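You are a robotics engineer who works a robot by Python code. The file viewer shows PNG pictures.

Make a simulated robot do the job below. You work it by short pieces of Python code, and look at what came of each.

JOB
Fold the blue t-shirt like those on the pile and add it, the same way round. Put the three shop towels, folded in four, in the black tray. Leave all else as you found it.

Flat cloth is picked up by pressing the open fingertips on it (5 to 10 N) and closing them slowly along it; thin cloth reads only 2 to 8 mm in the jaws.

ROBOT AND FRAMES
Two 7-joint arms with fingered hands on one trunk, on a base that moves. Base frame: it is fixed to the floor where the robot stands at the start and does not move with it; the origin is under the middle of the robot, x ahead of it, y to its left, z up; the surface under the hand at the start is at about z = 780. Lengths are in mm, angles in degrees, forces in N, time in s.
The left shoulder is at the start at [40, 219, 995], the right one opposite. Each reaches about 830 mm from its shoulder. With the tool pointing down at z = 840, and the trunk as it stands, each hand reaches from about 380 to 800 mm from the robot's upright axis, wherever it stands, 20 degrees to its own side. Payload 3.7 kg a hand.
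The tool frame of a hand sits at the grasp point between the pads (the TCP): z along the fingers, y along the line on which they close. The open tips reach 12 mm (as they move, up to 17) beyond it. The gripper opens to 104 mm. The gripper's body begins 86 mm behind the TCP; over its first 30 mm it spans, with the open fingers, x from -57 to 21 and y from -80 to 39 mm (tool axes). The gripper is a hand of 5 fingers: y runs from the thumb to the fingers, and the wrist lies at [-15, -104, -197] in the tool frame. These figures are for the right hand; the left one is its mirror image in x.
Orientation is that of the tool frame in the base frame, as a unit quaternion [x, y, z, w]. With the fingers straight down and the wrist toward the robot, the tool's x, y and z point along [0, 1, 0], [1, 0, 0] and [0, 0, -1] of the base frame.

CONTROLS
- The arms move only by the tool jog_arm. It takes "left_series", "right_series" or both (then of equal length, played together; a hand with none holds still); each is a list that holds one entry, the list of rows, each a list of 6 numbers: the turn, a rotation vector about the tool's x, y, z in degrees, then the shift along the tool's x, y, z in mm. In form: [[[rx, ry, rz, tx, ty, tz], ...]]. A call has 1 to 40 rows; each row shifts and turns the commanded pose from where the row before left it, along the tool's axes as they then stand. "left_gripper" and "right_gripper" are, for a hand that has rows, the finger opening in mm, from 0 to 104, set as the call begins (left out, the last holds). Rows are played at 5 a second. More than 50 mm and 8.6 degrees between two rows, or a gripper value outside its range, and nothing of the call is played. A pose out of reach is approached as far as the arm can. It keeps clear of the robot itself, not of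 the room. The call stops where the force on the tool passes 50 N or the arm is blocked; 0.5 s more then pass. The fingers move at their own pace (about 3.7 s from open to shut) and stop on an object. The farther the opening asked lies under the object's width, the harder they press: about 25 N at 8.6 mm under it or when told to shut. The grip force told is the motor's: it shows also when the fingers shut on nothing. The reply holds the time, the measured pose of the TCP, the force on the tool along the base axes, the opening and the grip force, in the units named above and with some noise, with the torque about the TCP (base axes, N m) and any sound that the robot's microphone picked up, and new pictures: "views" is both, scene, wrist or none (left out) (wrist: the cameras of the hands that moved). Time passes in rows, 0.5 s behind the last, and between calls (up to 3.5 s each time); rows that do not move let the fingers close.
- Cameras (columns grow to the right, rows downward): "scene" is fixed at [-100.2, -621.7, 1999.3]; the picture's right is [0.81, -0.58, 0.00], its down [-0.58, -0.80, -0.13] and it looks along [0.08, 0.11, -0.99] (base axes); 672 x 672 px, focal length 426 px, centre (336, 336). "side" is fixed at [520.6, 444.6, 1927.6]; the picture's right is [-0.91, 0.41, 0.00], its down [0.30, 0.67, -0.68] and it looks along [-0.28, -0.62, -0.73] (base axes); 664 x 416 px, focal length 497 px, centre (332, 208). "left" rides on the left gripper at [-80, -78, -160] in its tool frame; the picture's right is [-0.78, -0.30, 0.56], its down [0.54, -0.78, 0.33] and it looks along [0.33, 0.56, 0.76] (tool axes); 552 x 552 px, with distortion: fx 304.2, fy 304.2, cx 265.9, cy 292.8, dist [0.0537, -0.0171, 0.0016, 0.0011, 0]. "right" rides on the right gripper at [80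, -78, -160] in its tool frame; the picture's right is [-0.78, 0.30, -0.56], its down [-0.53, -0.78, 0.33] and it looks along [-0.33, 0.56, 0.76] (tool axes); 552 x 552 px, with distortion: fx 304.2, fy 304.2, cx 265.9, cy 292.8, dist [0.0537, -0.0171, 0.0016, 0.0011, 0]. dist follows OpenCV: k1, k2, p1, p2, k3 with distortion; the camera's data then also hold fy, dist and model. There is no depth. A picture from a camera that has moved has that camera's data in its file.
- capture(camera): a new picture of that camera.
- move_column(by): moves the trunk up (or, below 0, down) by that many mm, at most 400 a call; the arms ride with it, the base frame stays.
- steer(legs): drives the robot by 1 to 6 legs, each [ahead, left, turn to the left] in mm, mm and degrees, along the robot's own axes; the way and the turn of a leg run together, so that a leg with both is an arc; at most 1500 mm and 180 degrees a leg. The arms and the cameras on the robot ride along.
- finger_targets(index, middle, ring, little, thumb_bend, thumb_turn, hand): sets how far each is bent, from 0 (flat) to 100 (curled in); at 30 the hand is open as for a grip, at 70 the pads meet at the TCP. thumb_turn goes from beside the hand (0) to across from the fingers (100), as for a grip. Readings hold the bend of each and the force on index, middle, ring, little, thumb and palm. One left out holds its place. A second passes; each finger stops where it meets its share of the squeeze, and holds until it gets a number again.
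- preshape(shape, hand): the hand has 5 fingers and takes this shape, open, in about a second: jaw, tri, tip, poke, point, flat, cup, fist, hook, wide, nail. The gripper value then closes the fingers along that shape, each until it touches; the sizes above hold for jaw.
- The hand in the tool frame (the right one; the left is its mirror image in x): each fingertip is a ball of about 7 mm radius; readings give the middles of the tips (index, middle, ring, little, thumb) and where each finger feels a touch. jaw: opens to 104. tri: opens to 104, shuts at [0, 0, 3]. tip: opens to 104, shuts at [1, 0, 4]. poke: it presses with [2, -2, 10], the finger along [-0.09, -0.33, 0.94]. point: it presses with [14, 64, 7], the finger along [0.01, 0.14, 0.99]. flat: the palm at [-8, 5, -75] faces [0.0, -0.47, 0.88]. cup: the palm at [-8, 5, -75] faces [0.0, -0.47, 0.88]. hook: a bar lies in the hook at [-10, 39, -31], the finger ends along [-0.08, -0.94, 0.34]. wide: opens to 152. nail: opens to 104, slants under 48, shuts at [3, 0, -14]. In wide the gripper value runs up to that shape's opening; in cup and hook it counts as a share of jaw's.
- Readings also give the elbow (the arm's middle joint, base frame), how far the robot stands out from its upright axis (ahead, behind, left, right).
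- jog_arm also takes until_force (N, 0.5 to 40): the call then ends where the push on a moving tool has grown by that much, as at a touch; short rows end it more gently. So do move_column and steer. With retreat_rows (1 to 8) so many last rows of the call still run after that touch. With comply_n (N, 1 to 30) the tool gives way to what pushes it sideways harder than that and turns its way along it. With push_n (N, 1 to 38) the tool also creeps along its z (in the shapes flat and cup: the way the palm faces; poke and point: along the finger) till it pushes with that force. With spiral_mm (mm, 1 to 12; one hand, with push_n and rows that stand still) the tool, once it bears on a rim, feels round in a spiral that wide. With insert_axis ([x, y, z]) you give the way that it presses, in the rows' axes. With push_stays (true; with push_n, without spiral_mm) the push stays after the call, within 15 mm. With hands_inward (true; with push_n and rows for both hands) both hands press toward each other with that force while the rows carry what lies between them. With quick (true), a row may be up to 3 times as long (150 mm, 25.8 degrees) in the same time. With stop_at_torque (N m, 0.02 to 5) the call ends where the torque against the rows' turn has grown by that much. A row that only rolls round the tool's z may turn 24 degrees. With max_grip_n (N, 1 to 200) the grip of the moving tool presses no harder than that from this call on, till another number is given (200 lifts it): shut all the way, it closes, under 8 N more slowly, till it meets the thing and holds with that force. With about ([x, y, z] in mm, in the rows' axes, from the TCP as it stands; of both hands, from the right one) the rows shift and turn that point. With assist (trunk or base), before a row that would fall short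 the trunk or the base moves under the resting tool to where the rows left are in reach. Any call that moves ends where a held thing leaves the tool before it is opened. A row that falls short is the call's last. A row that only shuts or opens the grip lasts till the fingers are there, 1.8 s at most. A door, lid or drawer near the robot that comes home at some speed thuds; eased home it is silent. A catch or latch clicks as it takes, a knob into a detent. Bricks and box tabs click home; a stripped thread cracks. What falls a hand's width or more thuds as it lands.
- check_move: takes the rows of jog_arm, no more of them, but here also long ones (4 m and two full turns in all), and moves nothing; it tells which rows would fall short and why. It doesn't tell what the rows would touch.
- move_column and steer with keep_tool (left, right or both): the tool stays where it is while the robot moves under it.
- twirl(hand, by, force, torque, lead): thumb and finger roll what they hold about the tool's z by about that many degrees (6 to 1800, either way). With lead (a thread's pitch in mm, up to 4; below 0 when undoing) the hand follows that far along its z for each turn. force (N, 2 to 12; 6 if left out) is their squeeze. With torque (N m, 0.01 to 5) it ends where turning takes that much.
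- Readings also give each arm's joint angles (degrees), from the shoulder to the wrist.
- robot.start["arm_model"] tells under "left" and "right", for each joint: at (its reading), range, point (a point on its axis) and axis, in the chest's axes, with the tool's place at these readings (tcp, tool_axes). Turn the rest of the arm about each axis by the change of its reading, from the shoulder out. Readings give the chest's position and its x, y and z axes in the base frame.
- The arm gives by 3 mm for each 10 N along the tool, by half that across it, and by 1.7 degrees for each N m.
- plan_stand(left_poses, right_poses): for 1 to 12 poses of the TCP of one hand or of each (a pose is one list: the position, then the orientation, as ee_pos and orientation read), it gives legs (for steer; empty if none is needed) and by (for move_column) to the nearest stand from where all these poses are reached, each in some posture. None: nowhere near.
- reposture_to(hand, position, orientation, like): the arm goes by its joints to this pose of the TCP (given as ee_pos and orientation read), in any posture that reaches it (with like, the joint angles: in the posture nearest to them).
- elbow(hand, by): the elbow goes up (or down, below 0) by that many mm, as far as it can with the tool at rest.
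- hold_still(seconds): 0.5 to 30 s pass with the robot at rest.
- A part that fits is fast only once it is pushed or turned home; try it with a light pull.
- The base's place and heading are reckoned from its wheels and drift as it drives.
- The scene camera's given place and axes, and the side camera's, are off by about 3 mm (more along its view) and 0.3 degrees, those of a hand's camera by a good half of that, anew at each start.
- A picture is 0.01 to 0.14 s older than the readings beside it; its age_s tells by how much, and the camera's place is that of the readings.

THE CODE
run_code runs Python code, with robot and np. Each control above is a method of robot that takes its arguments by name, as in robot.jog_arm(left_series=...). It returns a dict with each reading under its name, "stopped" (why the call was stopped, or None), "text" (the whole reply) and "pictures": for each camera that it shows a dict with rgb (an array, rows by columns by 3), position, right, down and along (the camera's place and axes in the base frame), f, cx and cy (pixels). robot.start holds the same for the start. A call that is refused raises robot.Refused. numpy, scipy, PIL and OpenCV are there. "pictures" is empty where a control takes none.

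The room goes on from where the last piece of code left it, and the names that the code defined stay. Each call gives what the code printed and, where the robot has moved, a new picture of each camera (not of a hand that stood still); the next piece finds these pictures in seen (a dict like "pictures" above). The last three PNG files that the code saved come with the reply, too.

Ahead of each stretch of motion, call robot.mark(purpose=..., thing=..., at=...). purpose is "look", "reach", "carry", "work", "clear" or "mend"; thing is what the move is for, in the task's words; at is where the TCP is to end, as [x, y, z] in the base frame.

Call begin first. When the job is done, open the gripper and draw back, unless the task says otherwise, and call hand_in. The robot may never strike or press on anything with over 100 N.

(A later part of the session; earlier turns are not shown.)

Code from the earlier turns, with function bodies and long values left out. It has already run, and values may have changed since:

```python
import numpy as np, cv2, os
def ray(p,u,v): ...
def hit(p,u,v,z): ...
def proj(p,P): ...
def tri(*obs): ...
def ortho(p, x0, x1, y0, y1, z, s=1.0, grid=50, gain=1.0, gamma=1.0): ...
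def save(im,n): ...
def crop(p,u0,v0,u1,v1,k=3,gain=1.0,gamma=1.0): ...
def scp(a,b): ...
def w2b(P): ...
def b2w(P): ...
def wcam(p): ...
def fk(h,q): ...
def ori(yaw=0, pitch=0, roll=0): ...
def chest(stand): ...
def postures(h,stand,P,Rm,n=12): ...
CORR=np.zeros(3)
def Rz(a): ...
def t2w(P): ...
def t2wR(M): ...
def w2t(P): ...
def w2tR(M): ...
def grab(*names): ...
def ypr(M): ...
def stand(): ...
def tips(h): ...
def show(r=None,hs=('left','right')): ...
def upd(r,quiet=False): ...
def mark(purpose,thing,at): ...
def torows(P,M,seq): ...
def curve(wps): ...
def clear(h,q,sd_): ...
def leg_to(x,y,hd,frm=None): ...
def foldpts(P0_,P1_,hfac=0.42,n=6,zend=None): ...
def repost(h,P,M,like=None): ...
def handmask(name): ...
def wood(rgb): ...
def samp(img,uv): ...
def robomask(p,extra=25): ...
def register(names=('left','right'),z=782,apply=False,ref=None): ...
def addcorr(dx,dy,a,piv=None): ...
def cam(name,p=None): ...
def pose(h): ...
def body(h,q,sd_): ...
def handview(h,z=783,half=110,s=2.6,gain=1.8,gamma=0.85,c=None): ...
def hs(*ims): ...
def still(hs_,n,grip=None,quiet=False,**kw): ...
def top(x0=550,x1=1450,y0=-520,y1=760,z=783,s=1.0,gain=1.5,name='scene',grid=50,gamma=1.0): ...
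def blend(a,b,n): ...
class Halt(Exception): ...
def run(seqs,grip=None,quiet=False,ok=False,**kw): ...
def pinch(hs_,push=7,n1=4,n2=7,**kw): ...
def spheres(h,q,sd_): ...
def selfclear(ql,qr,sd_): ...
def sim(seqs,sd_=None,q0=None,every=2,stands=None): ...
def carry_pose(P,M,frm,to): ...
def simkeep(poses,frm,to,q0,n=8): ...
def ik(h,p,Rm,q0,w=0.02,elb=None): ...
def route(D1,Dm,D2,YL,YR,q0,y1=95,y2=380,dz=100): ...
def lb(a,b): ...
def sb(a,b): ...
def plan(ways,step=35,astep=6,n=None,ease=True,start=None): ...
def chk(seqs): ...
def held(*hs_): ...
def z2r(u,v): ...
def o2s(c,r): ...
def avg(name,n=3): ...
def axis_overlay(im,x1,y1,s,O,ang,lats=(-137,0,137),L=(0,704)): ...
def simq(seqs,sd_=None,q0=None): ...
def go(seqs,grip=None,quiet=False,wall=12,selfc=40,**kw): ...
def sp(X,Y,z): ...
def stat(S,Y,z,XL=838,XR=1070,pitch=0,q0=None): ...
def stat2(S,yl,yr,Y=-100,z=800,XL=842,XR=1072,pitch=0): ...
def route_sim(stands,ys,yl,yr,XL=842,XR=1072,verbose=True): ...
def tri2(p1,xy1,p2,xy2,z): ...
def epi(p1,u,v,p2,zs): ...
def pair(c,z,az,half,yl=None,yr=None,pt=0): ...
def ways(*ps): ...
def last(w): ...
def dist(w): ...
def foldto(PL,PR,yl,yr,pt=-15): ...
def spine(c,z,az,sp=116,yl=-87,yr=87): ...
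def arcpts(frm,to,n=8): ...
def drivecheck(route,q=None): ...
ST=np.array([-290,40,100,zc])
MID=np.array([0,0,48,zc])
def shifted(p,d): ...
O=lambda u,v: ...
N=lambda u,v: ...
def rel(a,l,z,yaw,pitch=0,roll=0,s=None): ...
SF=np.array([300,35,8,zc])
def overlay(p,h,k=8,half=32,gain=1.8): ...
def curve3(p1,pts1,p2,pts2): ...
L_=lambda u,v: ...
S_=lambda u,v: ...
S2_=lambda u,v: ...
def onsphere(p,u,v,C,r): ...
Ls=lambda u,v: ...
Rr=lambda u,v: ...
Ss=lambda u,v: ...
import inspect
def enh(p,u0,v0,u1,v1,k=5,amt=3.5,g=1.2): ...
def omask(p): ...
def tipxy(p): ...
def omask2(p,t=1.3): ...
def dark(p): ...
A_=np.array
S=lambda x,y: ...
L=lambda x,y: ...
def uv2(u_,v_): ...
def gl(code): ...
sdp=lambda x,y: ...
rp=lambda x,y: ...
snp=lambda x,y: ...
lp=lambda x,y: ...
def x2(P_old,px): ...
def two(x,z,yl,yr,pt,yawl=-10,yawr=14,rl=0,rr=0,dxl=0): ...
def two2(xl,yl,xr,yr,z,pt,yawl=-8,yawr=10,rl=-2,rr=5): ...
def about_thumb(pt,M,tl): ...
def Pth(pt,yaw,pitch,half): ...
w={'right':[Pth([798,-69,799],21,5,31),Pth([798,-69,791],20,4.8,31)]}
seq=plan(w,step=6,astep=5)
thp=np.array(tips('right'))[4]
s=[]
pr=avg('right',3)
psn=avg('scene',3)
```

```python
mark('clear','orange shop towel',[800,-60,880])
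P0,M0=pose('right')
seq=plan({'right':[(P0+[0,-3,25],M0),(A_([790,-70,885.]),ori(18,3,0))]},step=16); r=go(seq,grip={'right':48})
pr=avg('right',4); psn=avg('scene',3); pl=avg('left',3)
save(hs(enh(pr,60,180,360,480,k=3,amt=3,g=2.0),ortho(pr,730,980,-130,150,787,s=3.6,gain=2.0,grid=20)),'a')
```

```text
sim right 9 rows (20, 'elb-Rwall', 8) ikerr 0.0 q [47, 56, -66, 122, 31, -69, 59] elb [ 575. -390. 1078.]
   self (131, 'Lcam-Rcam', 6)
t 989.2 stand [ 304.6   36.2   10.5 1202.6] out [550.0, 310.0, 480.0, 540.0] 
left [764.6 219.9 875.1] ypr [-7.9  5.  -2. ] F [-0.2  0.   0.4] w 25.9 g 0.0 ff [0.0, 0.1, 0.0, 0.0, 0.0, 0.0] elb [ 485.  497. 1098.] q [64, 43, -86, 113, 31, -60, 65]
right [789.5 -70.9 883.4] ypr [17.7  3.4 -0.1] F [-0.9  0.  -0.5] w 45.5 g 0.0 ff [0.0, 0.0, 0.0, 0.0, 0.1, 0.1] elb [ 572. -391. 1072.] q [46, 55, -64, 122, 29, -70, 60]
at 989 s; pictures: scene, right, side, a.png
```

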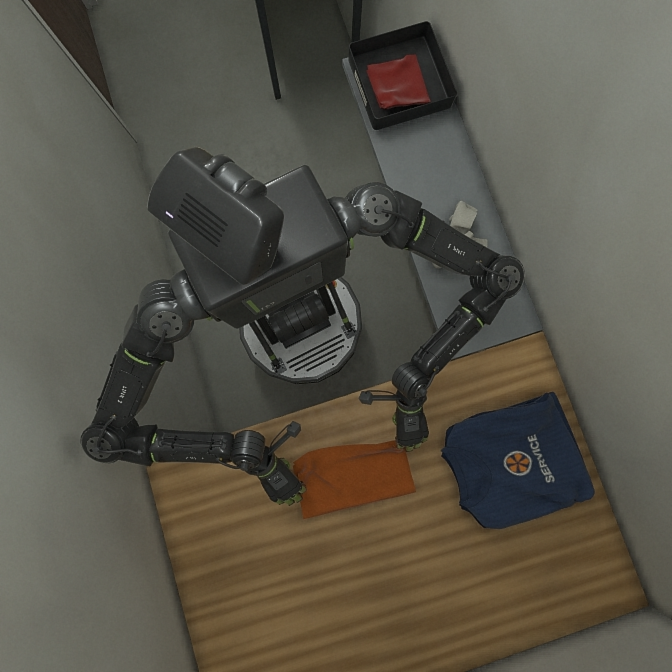

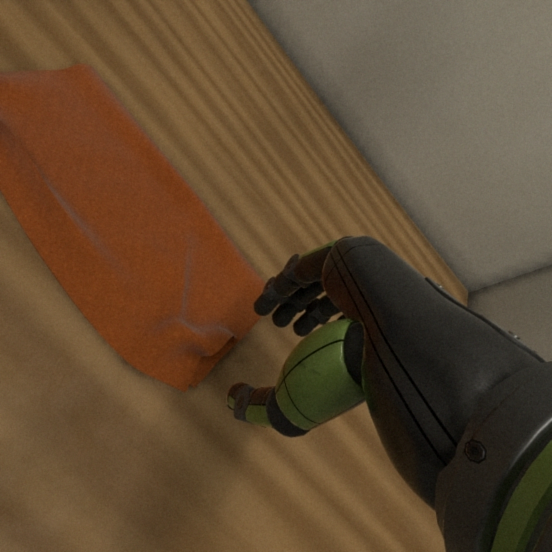

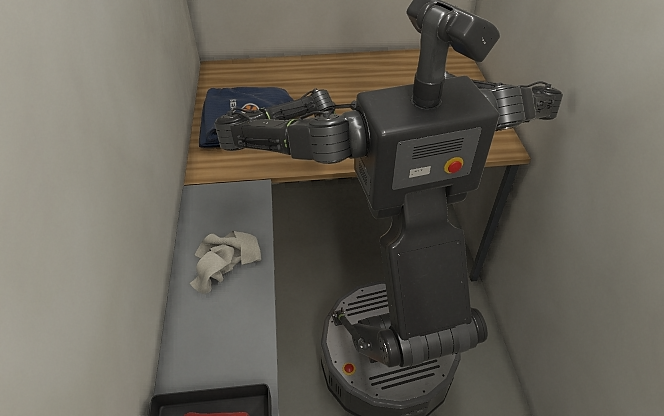

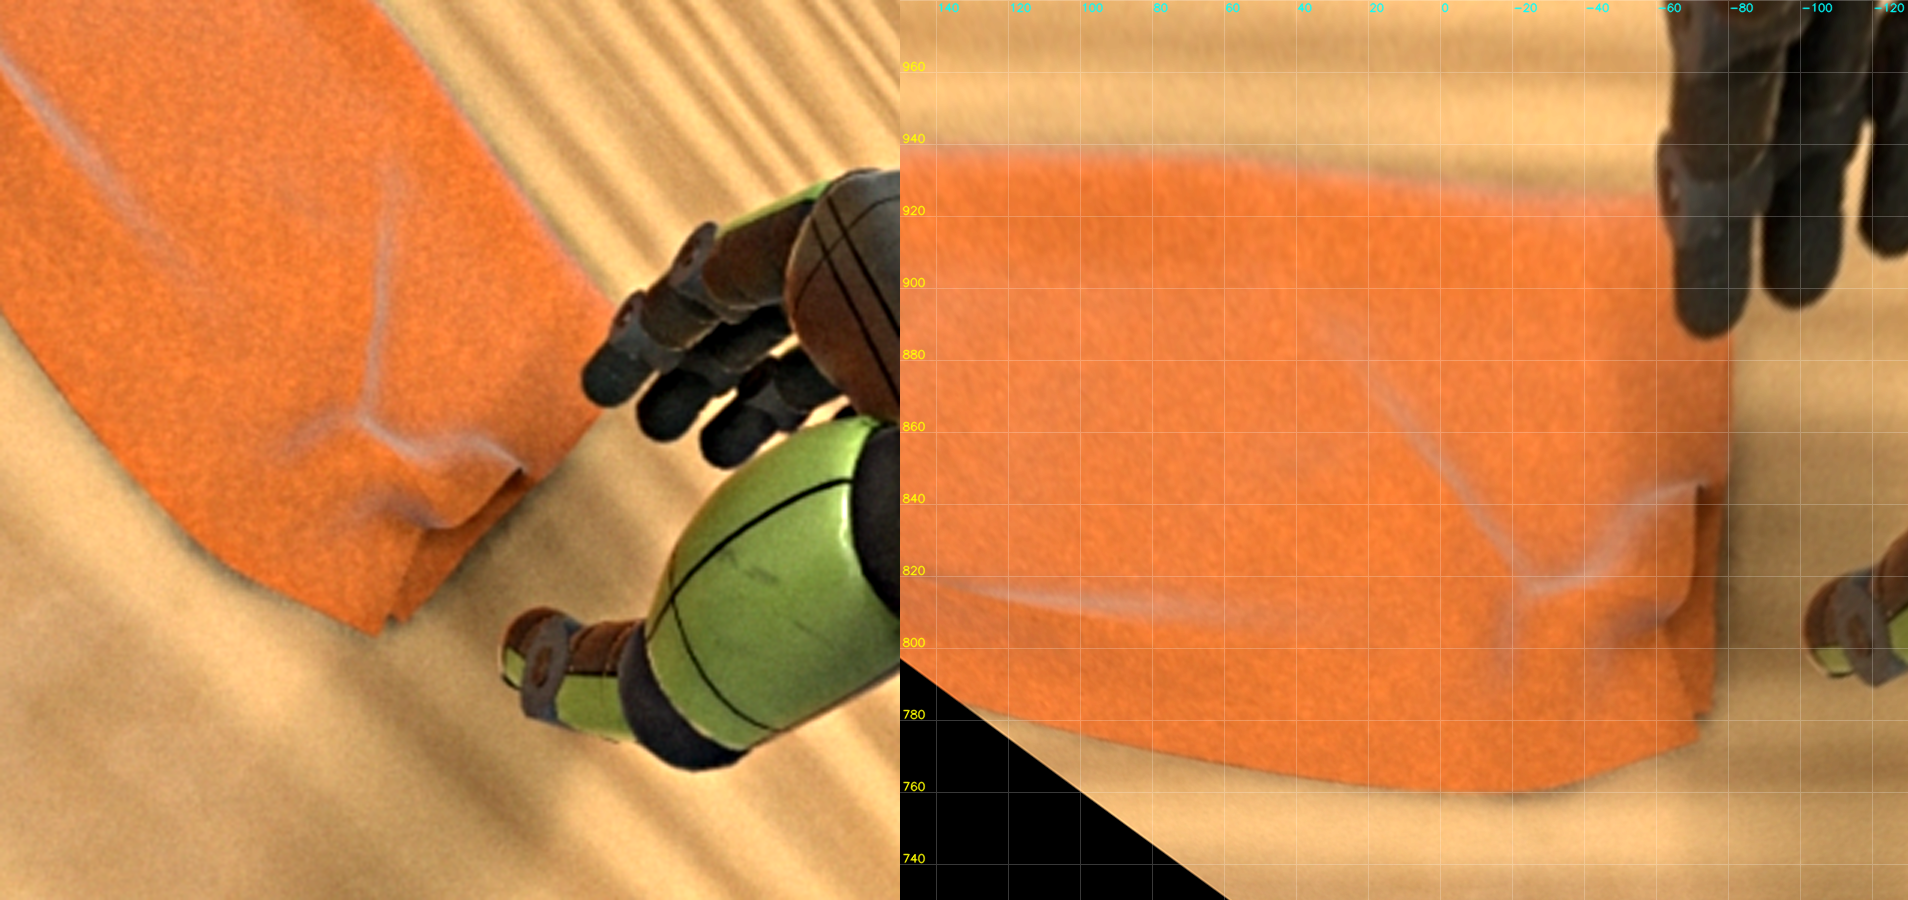

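```python
mark('work','orange shop towel',[815,190,797])
seq=plan({'left':[(A_([822,195,835.]),ori(-4,1,0)),(A_([829,190,800.]),ori(-4,1,0))]},step=14); r=go(seq,grip={'left':30},quiet=True)
r=still(['left'],3,push_n=3,quiet=True); print(np.round(tips('left'),1))
P0,M0=pose('left')
s=[(P0+A_([-14,1,0.])*t,M0) for t in np.linspace(0.15,1,8)]
r=run({'left':s},grip={'left':66},push_n=3)
P1,_=pose('left')
seq=plan({'left':[(P1+[0,0,25],M0),(A_([785,170,880.]),ori(-35,0,0))]},step=16); r=go(seq,quiet=True)
pl=avg('left',3); psn=avg('scene',3)
save(hs(enh(pl,200,200,500,500,k=3,amt=2.5,g=1.4),ortho(pl,730,980,0,280,787,s=3.6,gain=1.5,grid=20)),'a')
```

```text
[[851.2 182.2 792.9]
 [851.9 199.  792.5]
 [854.5 215.2 796.5]
 [855.7 231.  808.7]
 [805.9 192.1 793.3]]
  > left_touch: [-, -, -, -, [-2.7, -45.5, 10.2]]
t 994.8 stand [ 304.6   36.2   10.5 1201.5] out [610.0, 320.0, 410.0, 540.0] 
left [816.2 190.  792.4] ypr [-4.   1.1 -0. ] F [ 1.6 -0.2  3.6] w 64.8 g 0.0 ff [0.0, 0.0, 0.0, 0.1, 2.4, 0.0] elb [ 528.  431. 1059.] q [60, 28, -88, 90, 29, -57, 64]
right [789.8 -71.2 883.1] ypr [17.8  3.4 -0.1] F [-0.8 -0.4 -0.6] w 45.5 g 0.1 ff [0.1, 0.0, 0.0, 0.1, 0.1, 0.1] elb [ 573. -391. 1072.] q [46, 55, -64, 122, 29, -70, 59]
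at 997 s; pictures: scene, left, side, a.png
```

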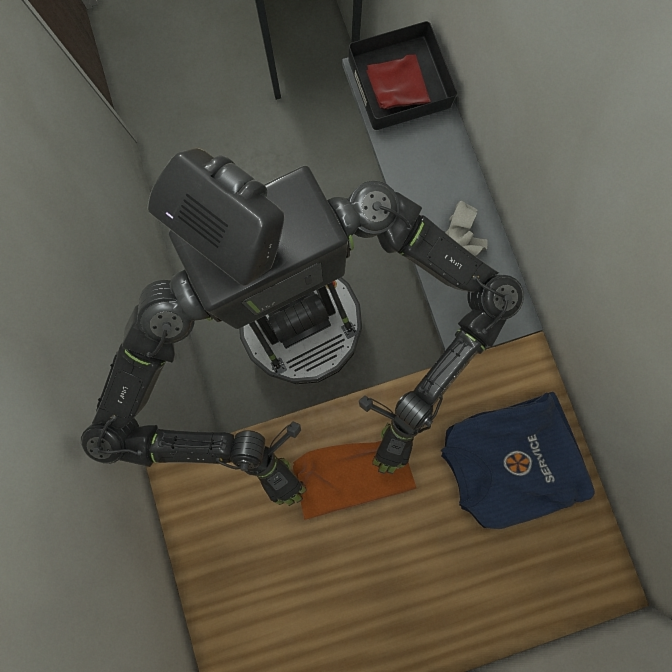

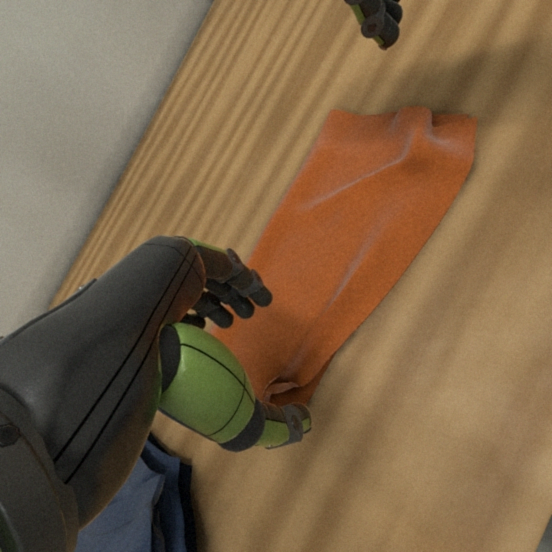

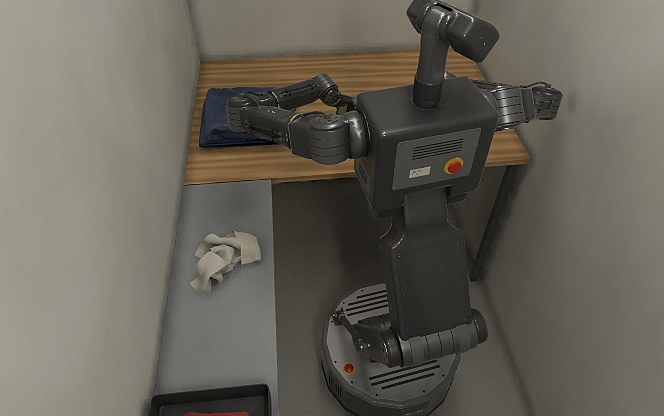

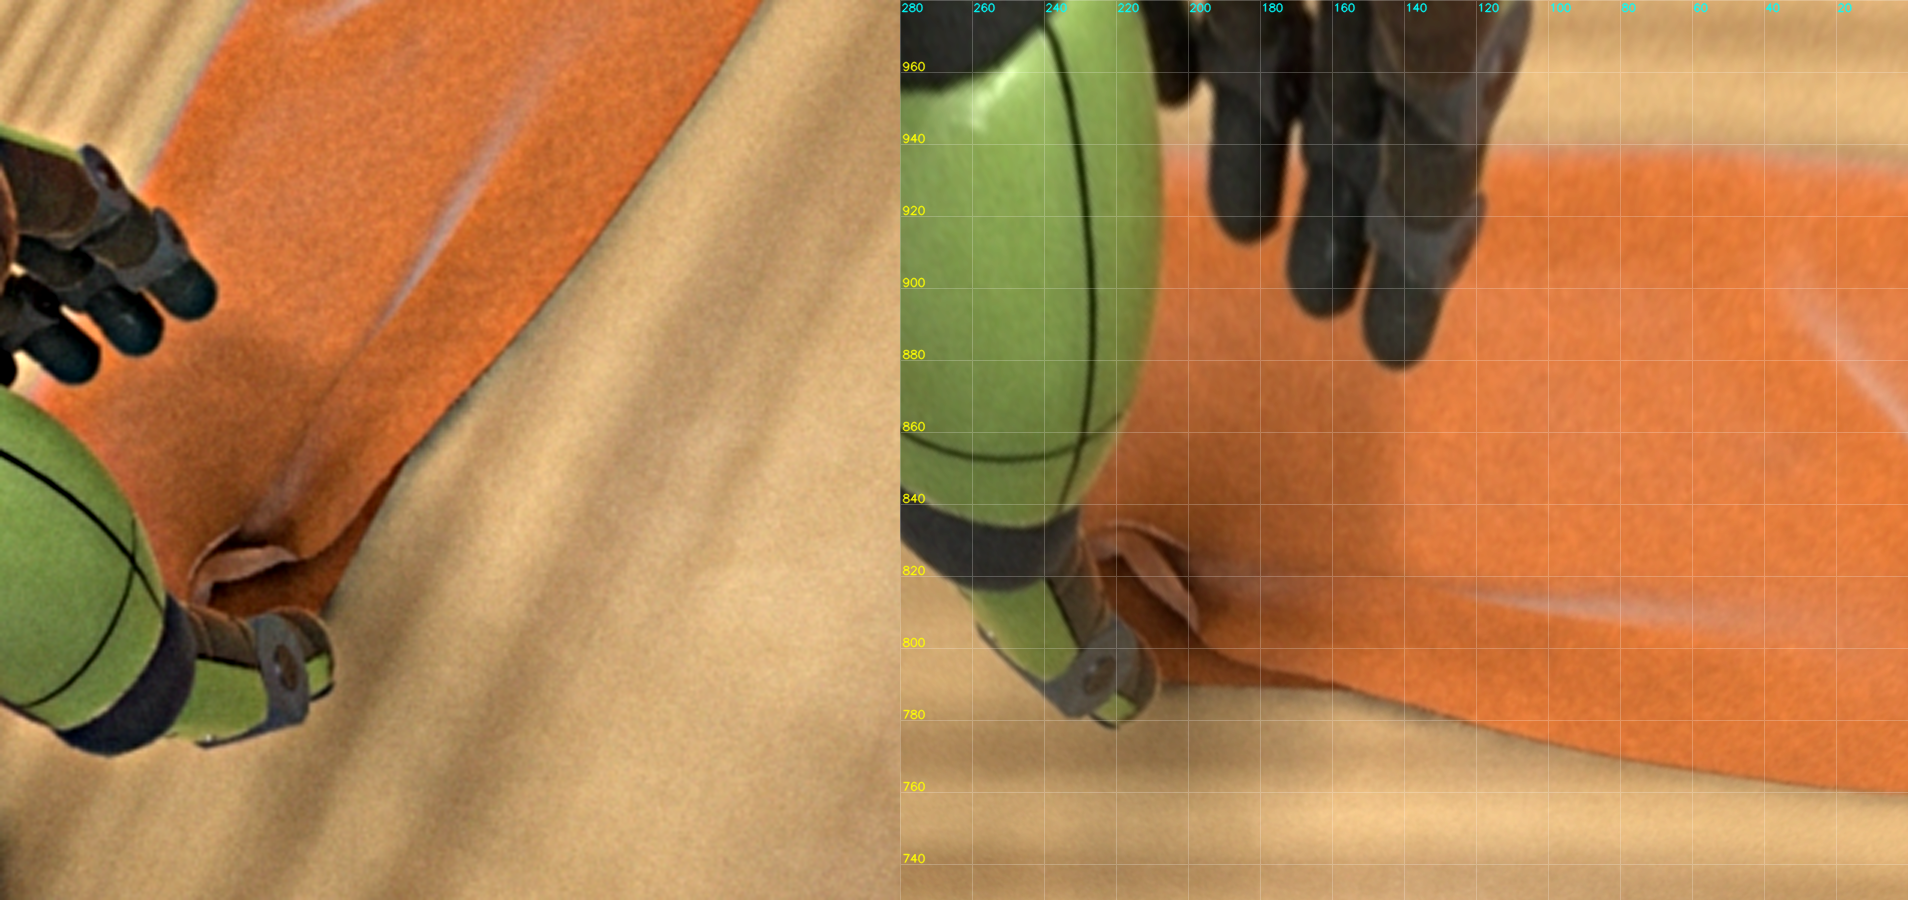

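```python
psn=avg('scene',5)
save(ortho(psn,730,980,-120,260,788,s=3,gain=1.5,grid=20),'a')
for k,v in spine((862,74),799,-2,114).items(): print(k,np.round(v[0]),np.round(ypr(v[1])))
S0=spine((862,74),799,-2,114); S1=spine((862,74),850,-2,114)
w={'left':[(A_([795,120,875.]),ori(-65,0,0)),S1['left'],S0['left']],'right':[(A_([880,-10,885.]),ori(55,0,0)),S1['right'],S0['right']]}
seq=plan(w,step=20); sim(seq)
```

```text
left [805.  76. 799.] [-89.  -0.   0.]
right [919.  72. 799.] [85. -0.  0.]
sim left 17 rows (73, 'palm-table', 16) ikerr 0.0 q [65, 7, -85, 54, 103, -57, -66] elb [ 582.  335. 1068.]
sim right 17 rows (21, 'elb-Rwall', 0) ikerr 0.0 q [62, 10, -61, 33, 91, -61, -68] elb [ 669. -158. 1064.]
   self (26, 'Lpalm-Rpalm', 12)
at 997 s; pictures: a.png
```

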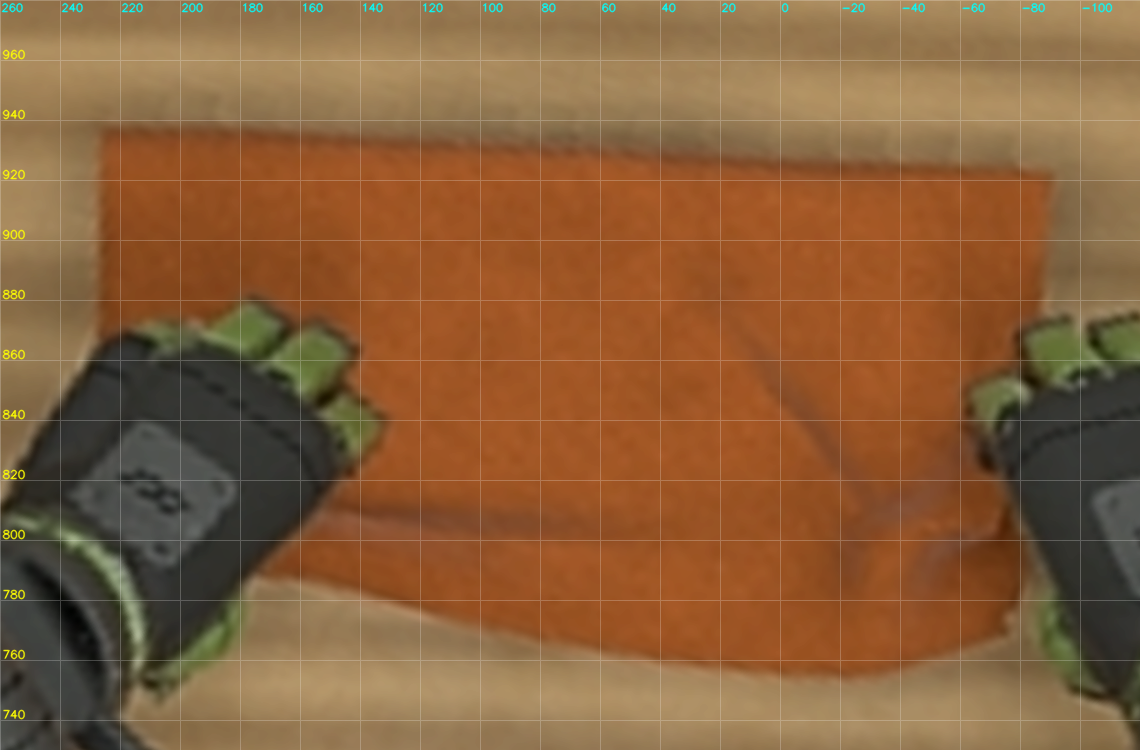

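```python
mark('reach','orange shop towel',[858,71,795])
SP=112
S0=spine((857.5,71.2),800,-2.6,SP); S1=spine((857.5,71.2),850,-2.6,SP)
w={'left':[(A_([792,120,875.]),ori(-65,0,0)),S1['left'],S0['left']],'right':[(A_([878,-10,885.]),ori(55,0,0)),S1['right'],S0['right']]}
seq=plan(w,step=20); r=go(seq,grip={'left':48,'right':48},selfc=15)
pl,pr=avg('left',2),avg('right',2)
save(hs(handview('left',z=788,half=90,s=4.2,gain=1.6),handview('right',z=788,half=90,s=4.2,gain=2.1)),'a')
```

```text
sim left 17 rows (74, 'palm-table', 16) ikerr 0.0 q [65, 8, -85, 55, 102, -57, -65] elb [ 582.  336. 1068.]
sim right 17 rows (21, 'elb-Rwall', 0) ikerr 0.0 q [61, 13, -62, 39, 90, -60, -64] elb [ 667. -173. 1058.]
   self (24, 'Lpalm-Rpalm', 12)
t 1001.1 stand [ 304.6   36.2   10.5 1201.7] out [670.0, 310.0, 320.0, 350.0] 
left [801.2  73.8 799.8] ypr [-89.6   0.   -0.2] F [ 0.1 -0.3  0.1] w 47.7 g 0.1 ff [0.0, 0.1, 0.1, 0.1, 0.0, 0.1] elb [ 582.  340. 1072.] q [66, 9, -86, 57, 103, -56, -64]
right [914.   68.7 798.7] ypr [84.5 -0.1  0.1] F [-0.7 -0.5 -0.3] w 45.5 g 0.1 ff [0.0, 0.0, 0.0, 0.0, 0.0, 0.0] elb [ 667. -177. 1060.] q [61, 14, -64, 40, 91, -59, -63]
at 1001 s; pictures: scene, right, left, side, a.png
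```

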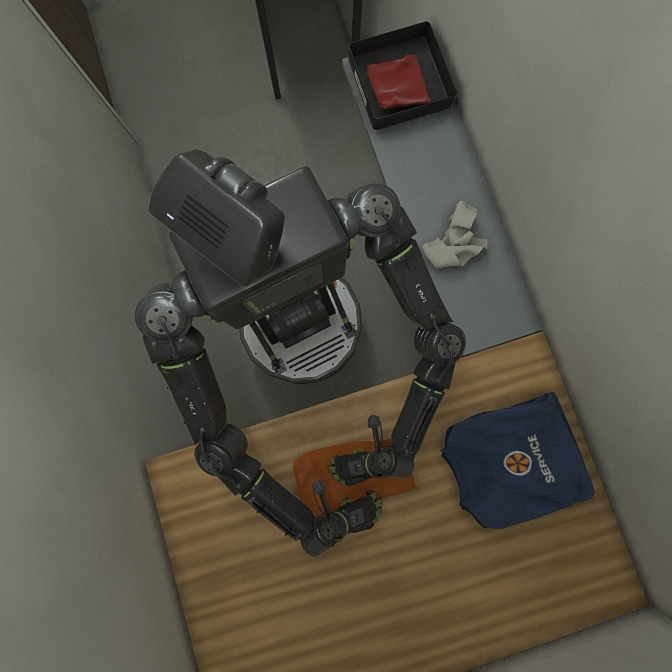

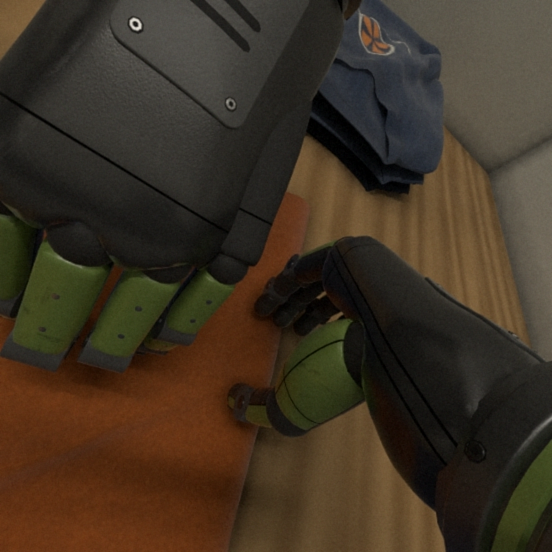

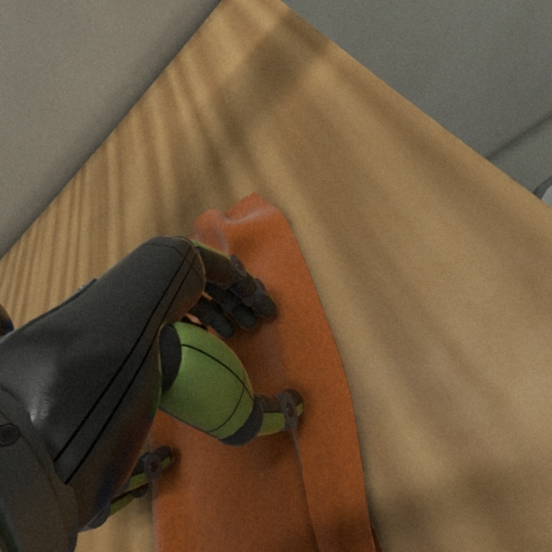

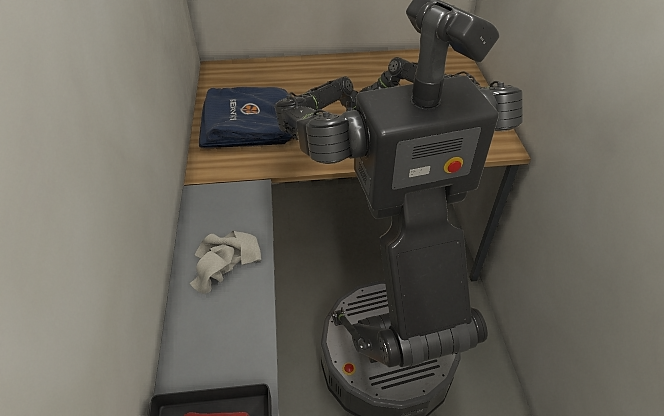

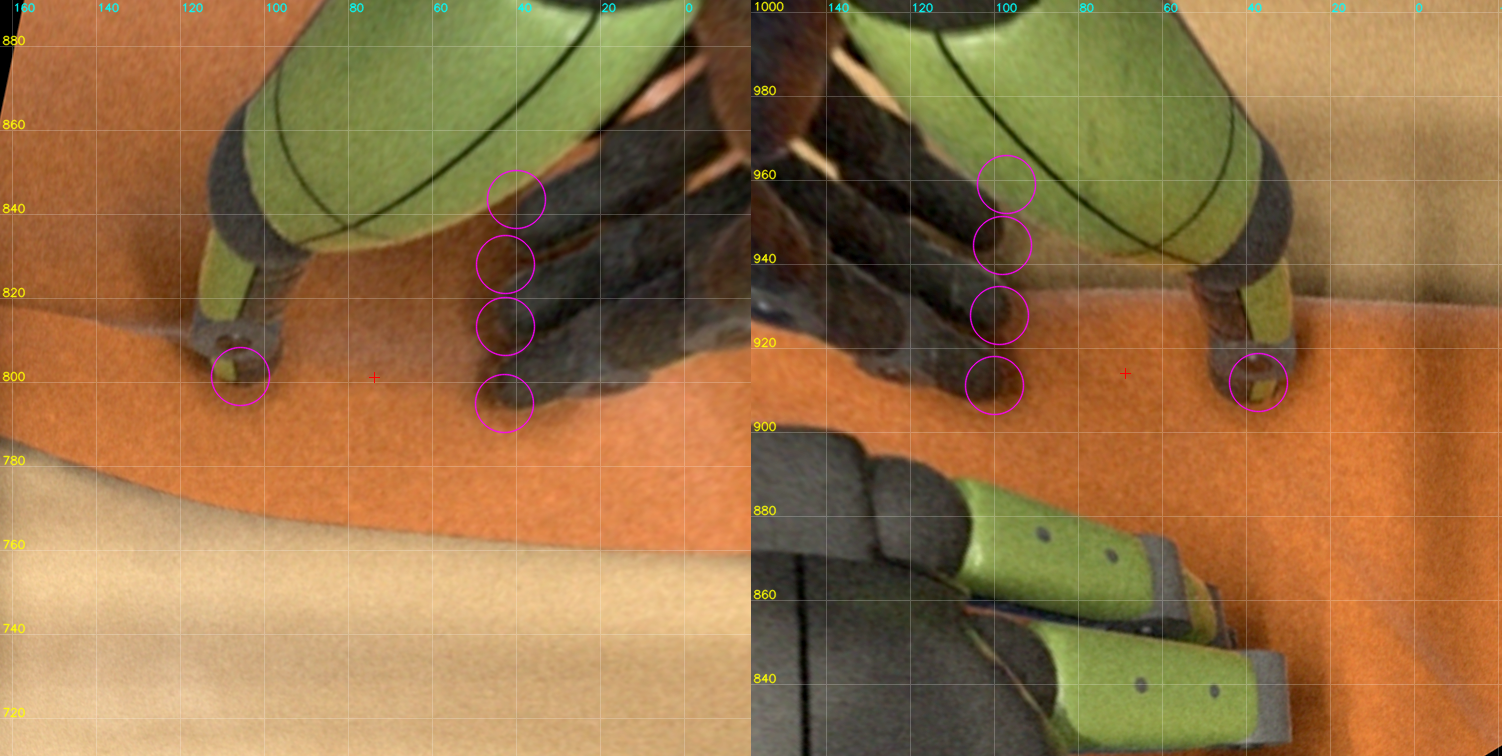

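```python
pinch(['left','right'],7,n1=3,n2=9)
mark('work','orange shop towel',[795,73,1045])
w=ways(spine((857,71.2),830,-2.6,SP),spine((835,72),930,-1.5,SP),spine((795,73),1045,0,SP))
seq=plan(w,step=20); r=go(seq,selfc=15); held('left','right')
pl,pr,psn,psd=grab('left','right','scene','side')
```

```text
t 1006.2 stand [ 304.6   36.3   10.5 1201.6] out [670.0, 320.0, 310.0, 350.0] 
left [801.9  73.  795.1] ypr [-89.6   0.2   0.1] F [ 0.8 -0.7  7.3] w 0.0 g 24.8 ff [0.1, 0.0, 0.1, 0.0, 0.0, 0.0] elb [ 582.  335. 1069.] q [65, 8, -86, 55, 104, -56, -66]
right [913.3  69.9 793.3] ypr [84.5  0.1 -0.1] F [-2.6  0.2  7.7] w 0.0 g 25.3 ff [0.0, 0.0, 0.0, 0.1, 0.1, 0.0] elb [ 666. -171. 1058.] q [61, 12, -63, 38, 91, -59, -65]
sim left 17 rows (76, 'palm-table', 0) ikerr 0.0 q [89, 21, -81, 91, 107, -66, -31] elb [ 583.  412. 1200.]
sim right 17 rows (75, 'palm-table', 0) ikerr 0.0 q [77, 28, -61, 78, 93, -78, -31] elb [ 687. -248. 1150.]
   self (24, 'Lpalm-Rpalm', 0)
t 1010.1 stand [ 304.6   36.2   10.5 1202. ] out [610.0, 310.0, 390.0, 430.0] 
left [ 739.2   73.  1040.7] ypr [-87.   -0.4  -0.1] F [ 2.6 -0.3  0.1] w 0.0 g 24.8 ff [0.0, 0.0, 0.1, 0.0, 0.0, 0.0] elb [ 581.  412. 1197.] q [88, 22, -81, 92, 106, -66, -30]
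right [ 851.    72.4 1041.1] ypr [86.8 -0.1  0.2] F [-2.8 -0.2 -0.6] w 0.0 g 25.7 ff [0.0, 0.0, 0.0, 0.0, 0.0, 0.1] elb [ 686. -250. 1149.] q [77, 28, -61, 79, 92, -77, -30]
at 1011 s; pictures: scene, right, left, side
```

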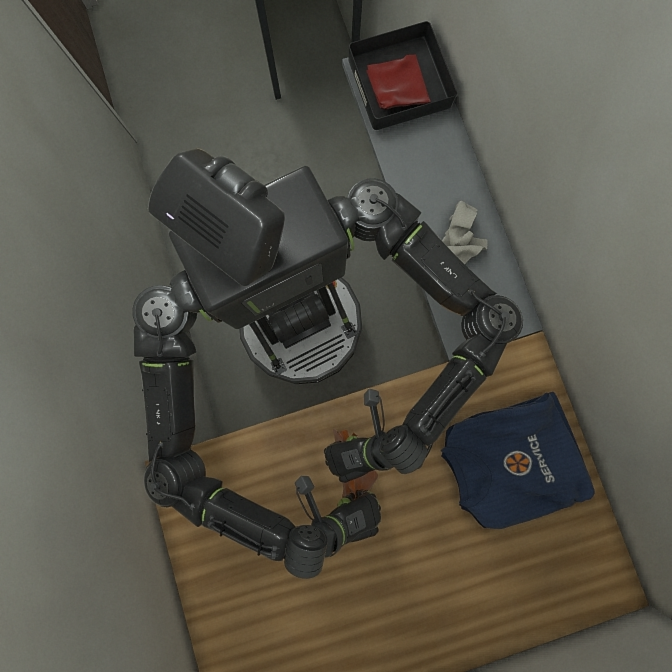

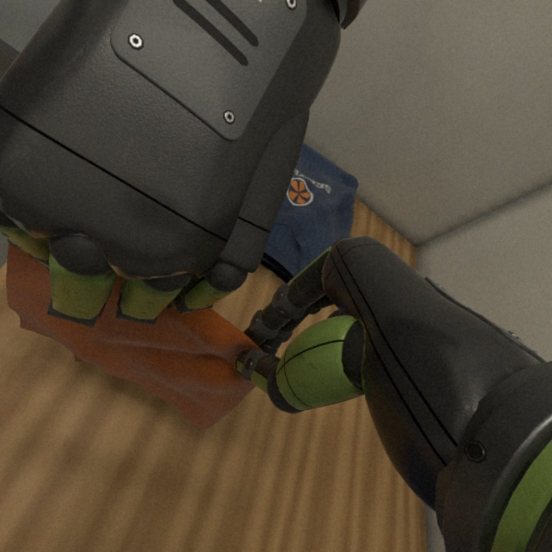

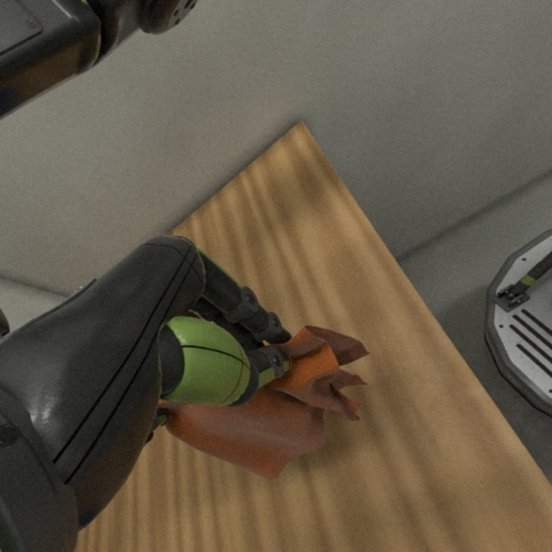

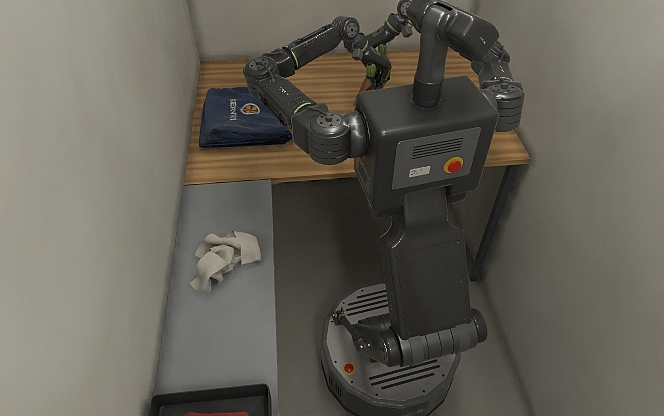

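```python
pl=avg('left',3); pr=avg('right',3)
save(hs(enh(pl,140,290,400,500,k=3,amt=2.5,g=1.5),enh(pr,0,230,300,440,k=3,amt=2.5,g=2.0)),'a')
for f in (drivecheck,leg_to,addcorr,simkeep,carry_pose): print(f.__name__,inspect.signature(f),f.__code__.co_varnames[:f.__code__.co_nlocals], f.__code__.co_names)
print(MID,ST,SF,CORR)
print(drivecheck([MID,ST]))
print(leg_to(*MID), leg_to(*ST,frm=MID))
```

```text
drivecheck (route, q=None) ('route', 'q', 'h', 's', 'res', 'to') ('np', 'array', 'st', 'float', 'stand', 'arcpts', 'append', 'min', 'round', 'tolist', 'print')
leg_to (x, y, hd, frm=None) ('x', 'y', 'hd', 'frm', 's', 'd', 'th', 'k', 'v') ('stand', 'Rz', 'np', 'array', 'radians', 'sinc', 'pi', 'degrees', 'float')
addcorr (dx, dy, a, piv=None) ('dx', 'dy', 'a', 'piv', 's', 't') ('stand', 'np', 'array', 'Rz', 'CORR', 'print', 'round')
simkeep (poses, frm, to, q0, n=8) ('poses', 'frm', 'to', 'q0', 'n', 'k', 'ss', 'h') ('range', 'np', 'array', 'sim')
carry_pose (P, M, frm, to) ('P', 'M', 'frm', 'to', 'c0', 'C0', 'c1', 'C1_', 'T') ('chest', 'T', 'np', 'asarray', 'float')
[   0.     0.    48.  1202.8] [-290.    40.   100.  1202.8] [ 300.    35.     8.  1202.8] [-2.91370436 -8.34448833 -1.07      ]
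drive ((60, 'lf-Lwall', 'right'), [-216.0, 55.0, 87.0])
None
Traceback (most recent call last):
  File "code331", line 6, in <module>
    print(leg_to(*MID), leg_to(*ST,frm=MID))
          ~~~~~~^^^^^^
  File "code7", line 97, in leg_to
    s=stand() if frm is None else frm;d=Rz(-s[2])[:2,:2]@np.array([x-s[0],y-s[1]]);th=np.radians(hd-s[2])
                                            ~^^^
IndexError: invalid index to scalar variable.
at 1017 s; pictures: a.png
```

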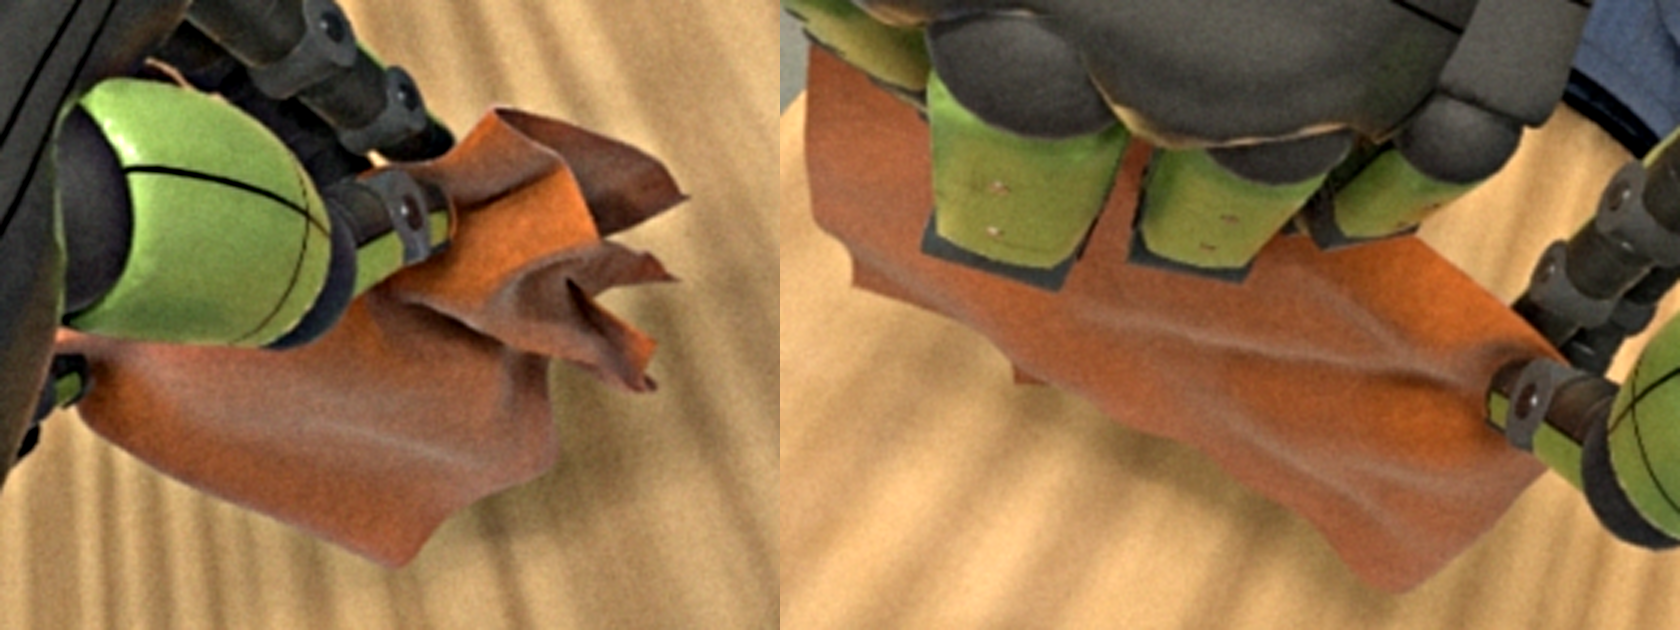

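```python
legs=[leg_to(*MID[:3]),leg_to(*ST[:3],frm=MID)]; print(legs)
mark('carry','orange shop towel',[-235,563,1040])
r=robot.steer(legs=legs); upd(r); print(r['stopped']); show(); held('left','right')
pl,pr,psn,psd=avg('left',2),avg('right',2),avg('scene',2),avg('side',2)
save(hs(ortho(pl,-420,-40,400,760,838,s=1.6,gain=2.2),ortho(pr,-420,-40,400,760,838,s=1.6,gain=2.6),ortho(psn,-420,-40,400,760,838,s=1.6,gain=2.2)),'a')
```

```text
[[-288.5834009353794, 119.41534973151072, 37.470000000000006], [-42.94308142202052, 299.9813298802708, 52.0]]
t 1021.8 stand [-292.3   37.1  101.3 1201.9] out [610.0, 310.0, 390.0, 430.0] 
left [-337.6  476.2 1041.2] ypr [ 3.5 -0.2 -0.1] F [0.5 2.8 0. ] w 0.0 g 24.8 ff [0.0, 0.0, 0.1, 0.1, 0.1, 0.1] elb [-676.  310. 1196.] q [88, 22, -80, 92, 106, -66, -31]
right [-342.3  582.5 1041.5] ypr [177.5  -0.    0.2] F [-0.2 -3.5 -0.5] w 0.0 g 24.8 ff [0.0, 0.0, 0.0, 0.0, 0.1, 0.1] elb [ -15.  422. 1149.] q [77, 28, -61, 79, 92, -77, -30]
None
t 1021.8 stand [-292.3   37.1  101.3 1201.9] out [610.0, 310.0, 390.0, 430.0] 
left [-337.6  476.2 1041.2] ypr [ 3.5 -0.2 -0.1] F [0.5 2.8 0. ] w 0.0 g 24.8 ff [0.0, 0.0, 0.1, 0.1, 0.1, 0.1] elb [-676.  310. 1196.] q [88, 22, -80, 92, 106, -66, -31]
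right [-342.3  582.5 1041.5] ypr [177.5  -0.    0.2] F [-0.2 -3.5 -0.5] w 0.0 g 24.8 ff [0.0, 0.0, 0.0, 0.0, 0.1, 0.1] elb [ -15.  422. 1149.] q [77, 28, -61, 79, 92, -77, -30]
at 1024 s; pictures: scene, right, left, side, a.png
```

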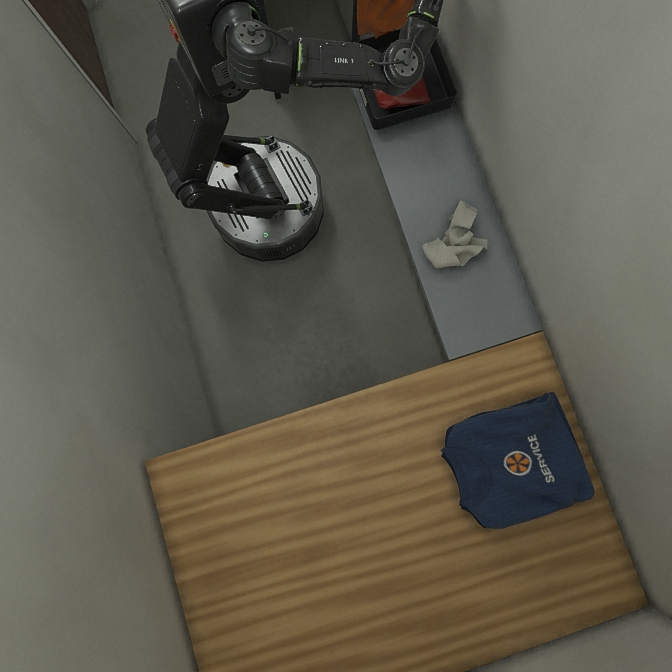

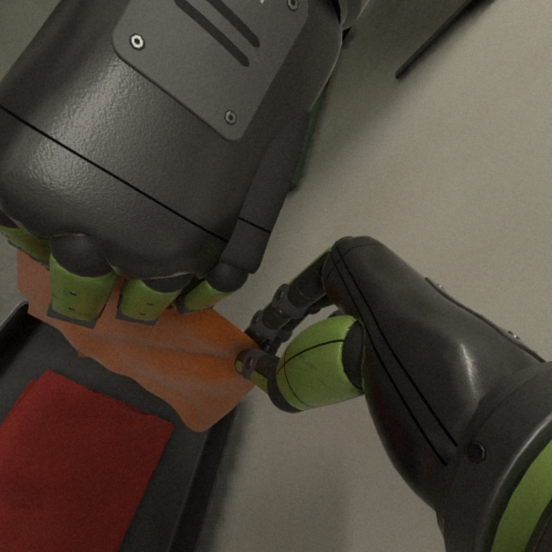

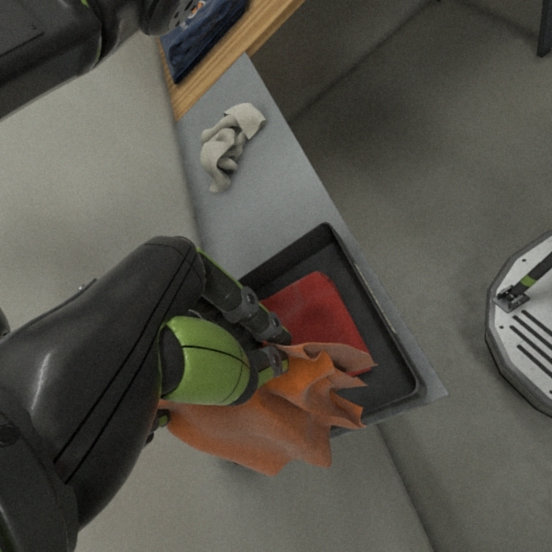

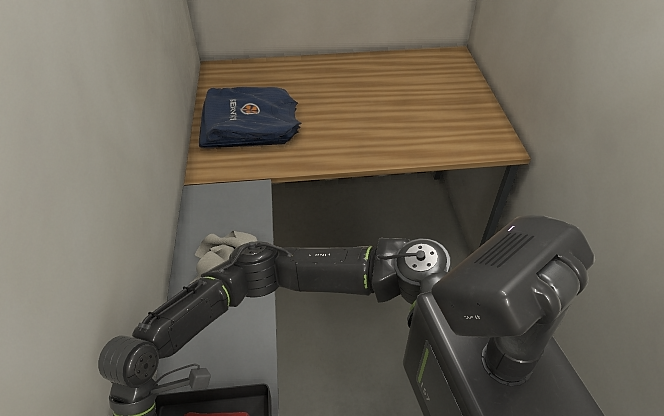

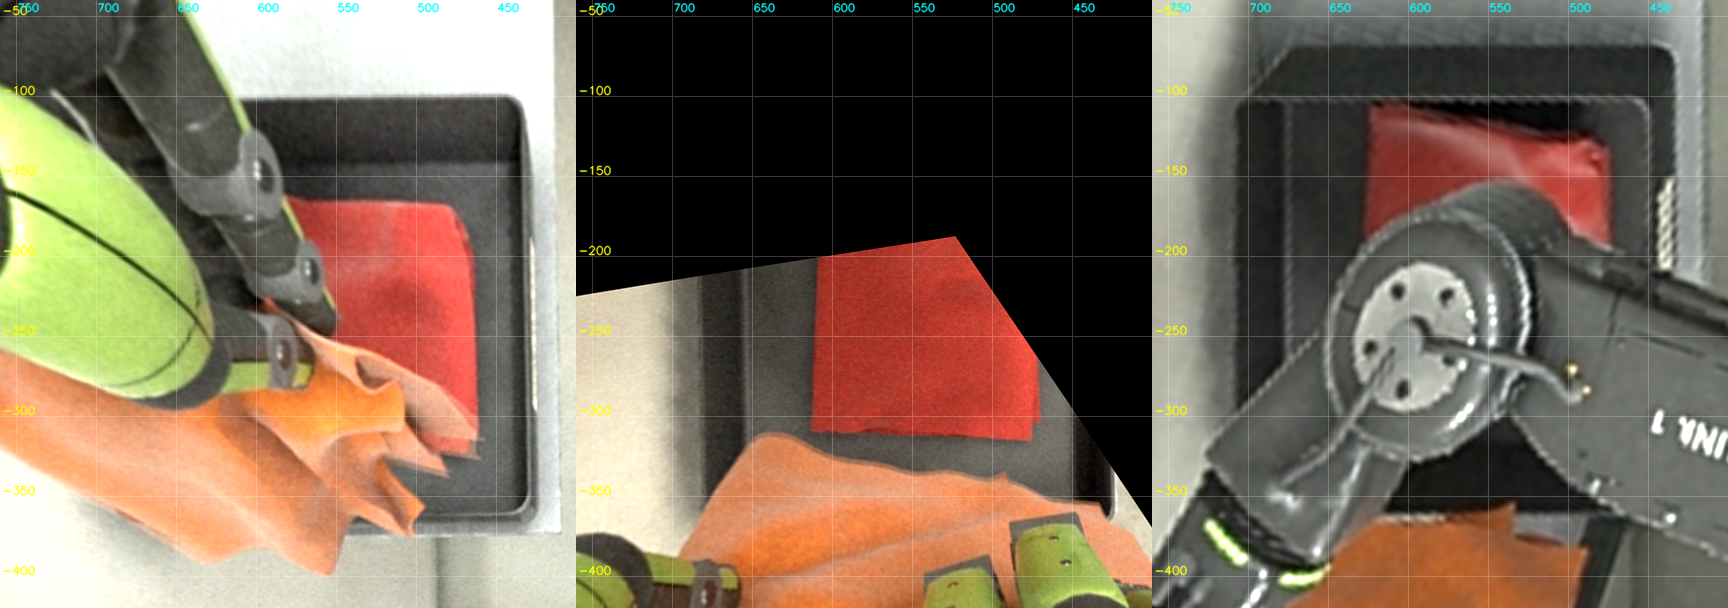

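```python
addcorr(-1,18,0); show()
SP=110; YC=567
w=ways(spine((-305,YC-8),1030,90.5,SP),spine((-295,YC),985,90,SP),spine((-302,YC),970,90,SP),spine((-332,YC),964,90,SP))
seq=plan(w,step=14); r=go(seq,selfc=15); held('left','right')
pl,pr=avg('left',2),avg('right',2)
save(hs(enh(pl,140,220,480,520,k=3,amt=2,g=1.8),enh(pr,0,230,300,530,k=3,amt=2,g=2.4)),'a')
```

```text
CORR [-3.91  9.66 -1.07]
t 1021.8 stand [-293.3   55.1  101.3 1201.9] out [610.0, 310.0, 390.0, 430.0] 
left [-338.6  494.2 1041.2] ypr [ 3.5 -0.2 -0.1] F [0.5 2.8 0. ] w 0.0 g 24.8 ff [0.0, 0.0, 0.1, 0.1, 0.1, 0.1] elb [-677.  328. 1196.] q [88, 22, -80, 92, 106, -66, -31]
right [-343.3  600.5 1041.5] ypr [177.5  -0.    0.2] F [-0.2 -3.5 -0.5] w 0.0 g 24.8 ff [0.0, 0.0, 0.0, 0.0, 0.1, 0.1] elb [ -16.  440. 1149.] q [77, 28, -61, 79, 92, -77, -30]
sim left 13 rows (140, 'wr-Lwall', 8) ikerr 0.0 q [81, 19, -84, 85, 103, -62, -38] elb [-661.  331. 1154.]
sim right 13 rows (30, 'wr-Lwall', 8) ikerr 0.0 q [70, 27, -63, 72, 90, -71, -39] elb [ -16.  433. 1114.]
   self (19, 'Lpalm-Rpalm', 0)
t 1027.0 stand [-293.4   55.   101.2 1201.8] out [630.0, 310.0, 370.0, 430.0] 
left [-330.7  513.2  963.9] ypr [ 2.7 -0.   0.1] F [ 1.2  4.2 -0.1] w 0.0 g 24.8 ff [0.0, 0.1, 0.1, 0.0, 0.1, 0.0] elb [-663.  333. 1156.] q [81, 19, -84, 86, 102, -61, -38]
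right [-331.6  620.8  963.2] ypr [177.   -0.2  -0. ] F [-0.4 -5.  -0.4] w 0.0 g 25.1 ff [0.0, 0.1, 0.0, 0.0, 0.0, 0.0] elb [ -14.  431. 1114.] q [70, 28, -63, 74, 90, -71, -38]
at 1028 s; pictures: scene, right, left, side, a.png
```

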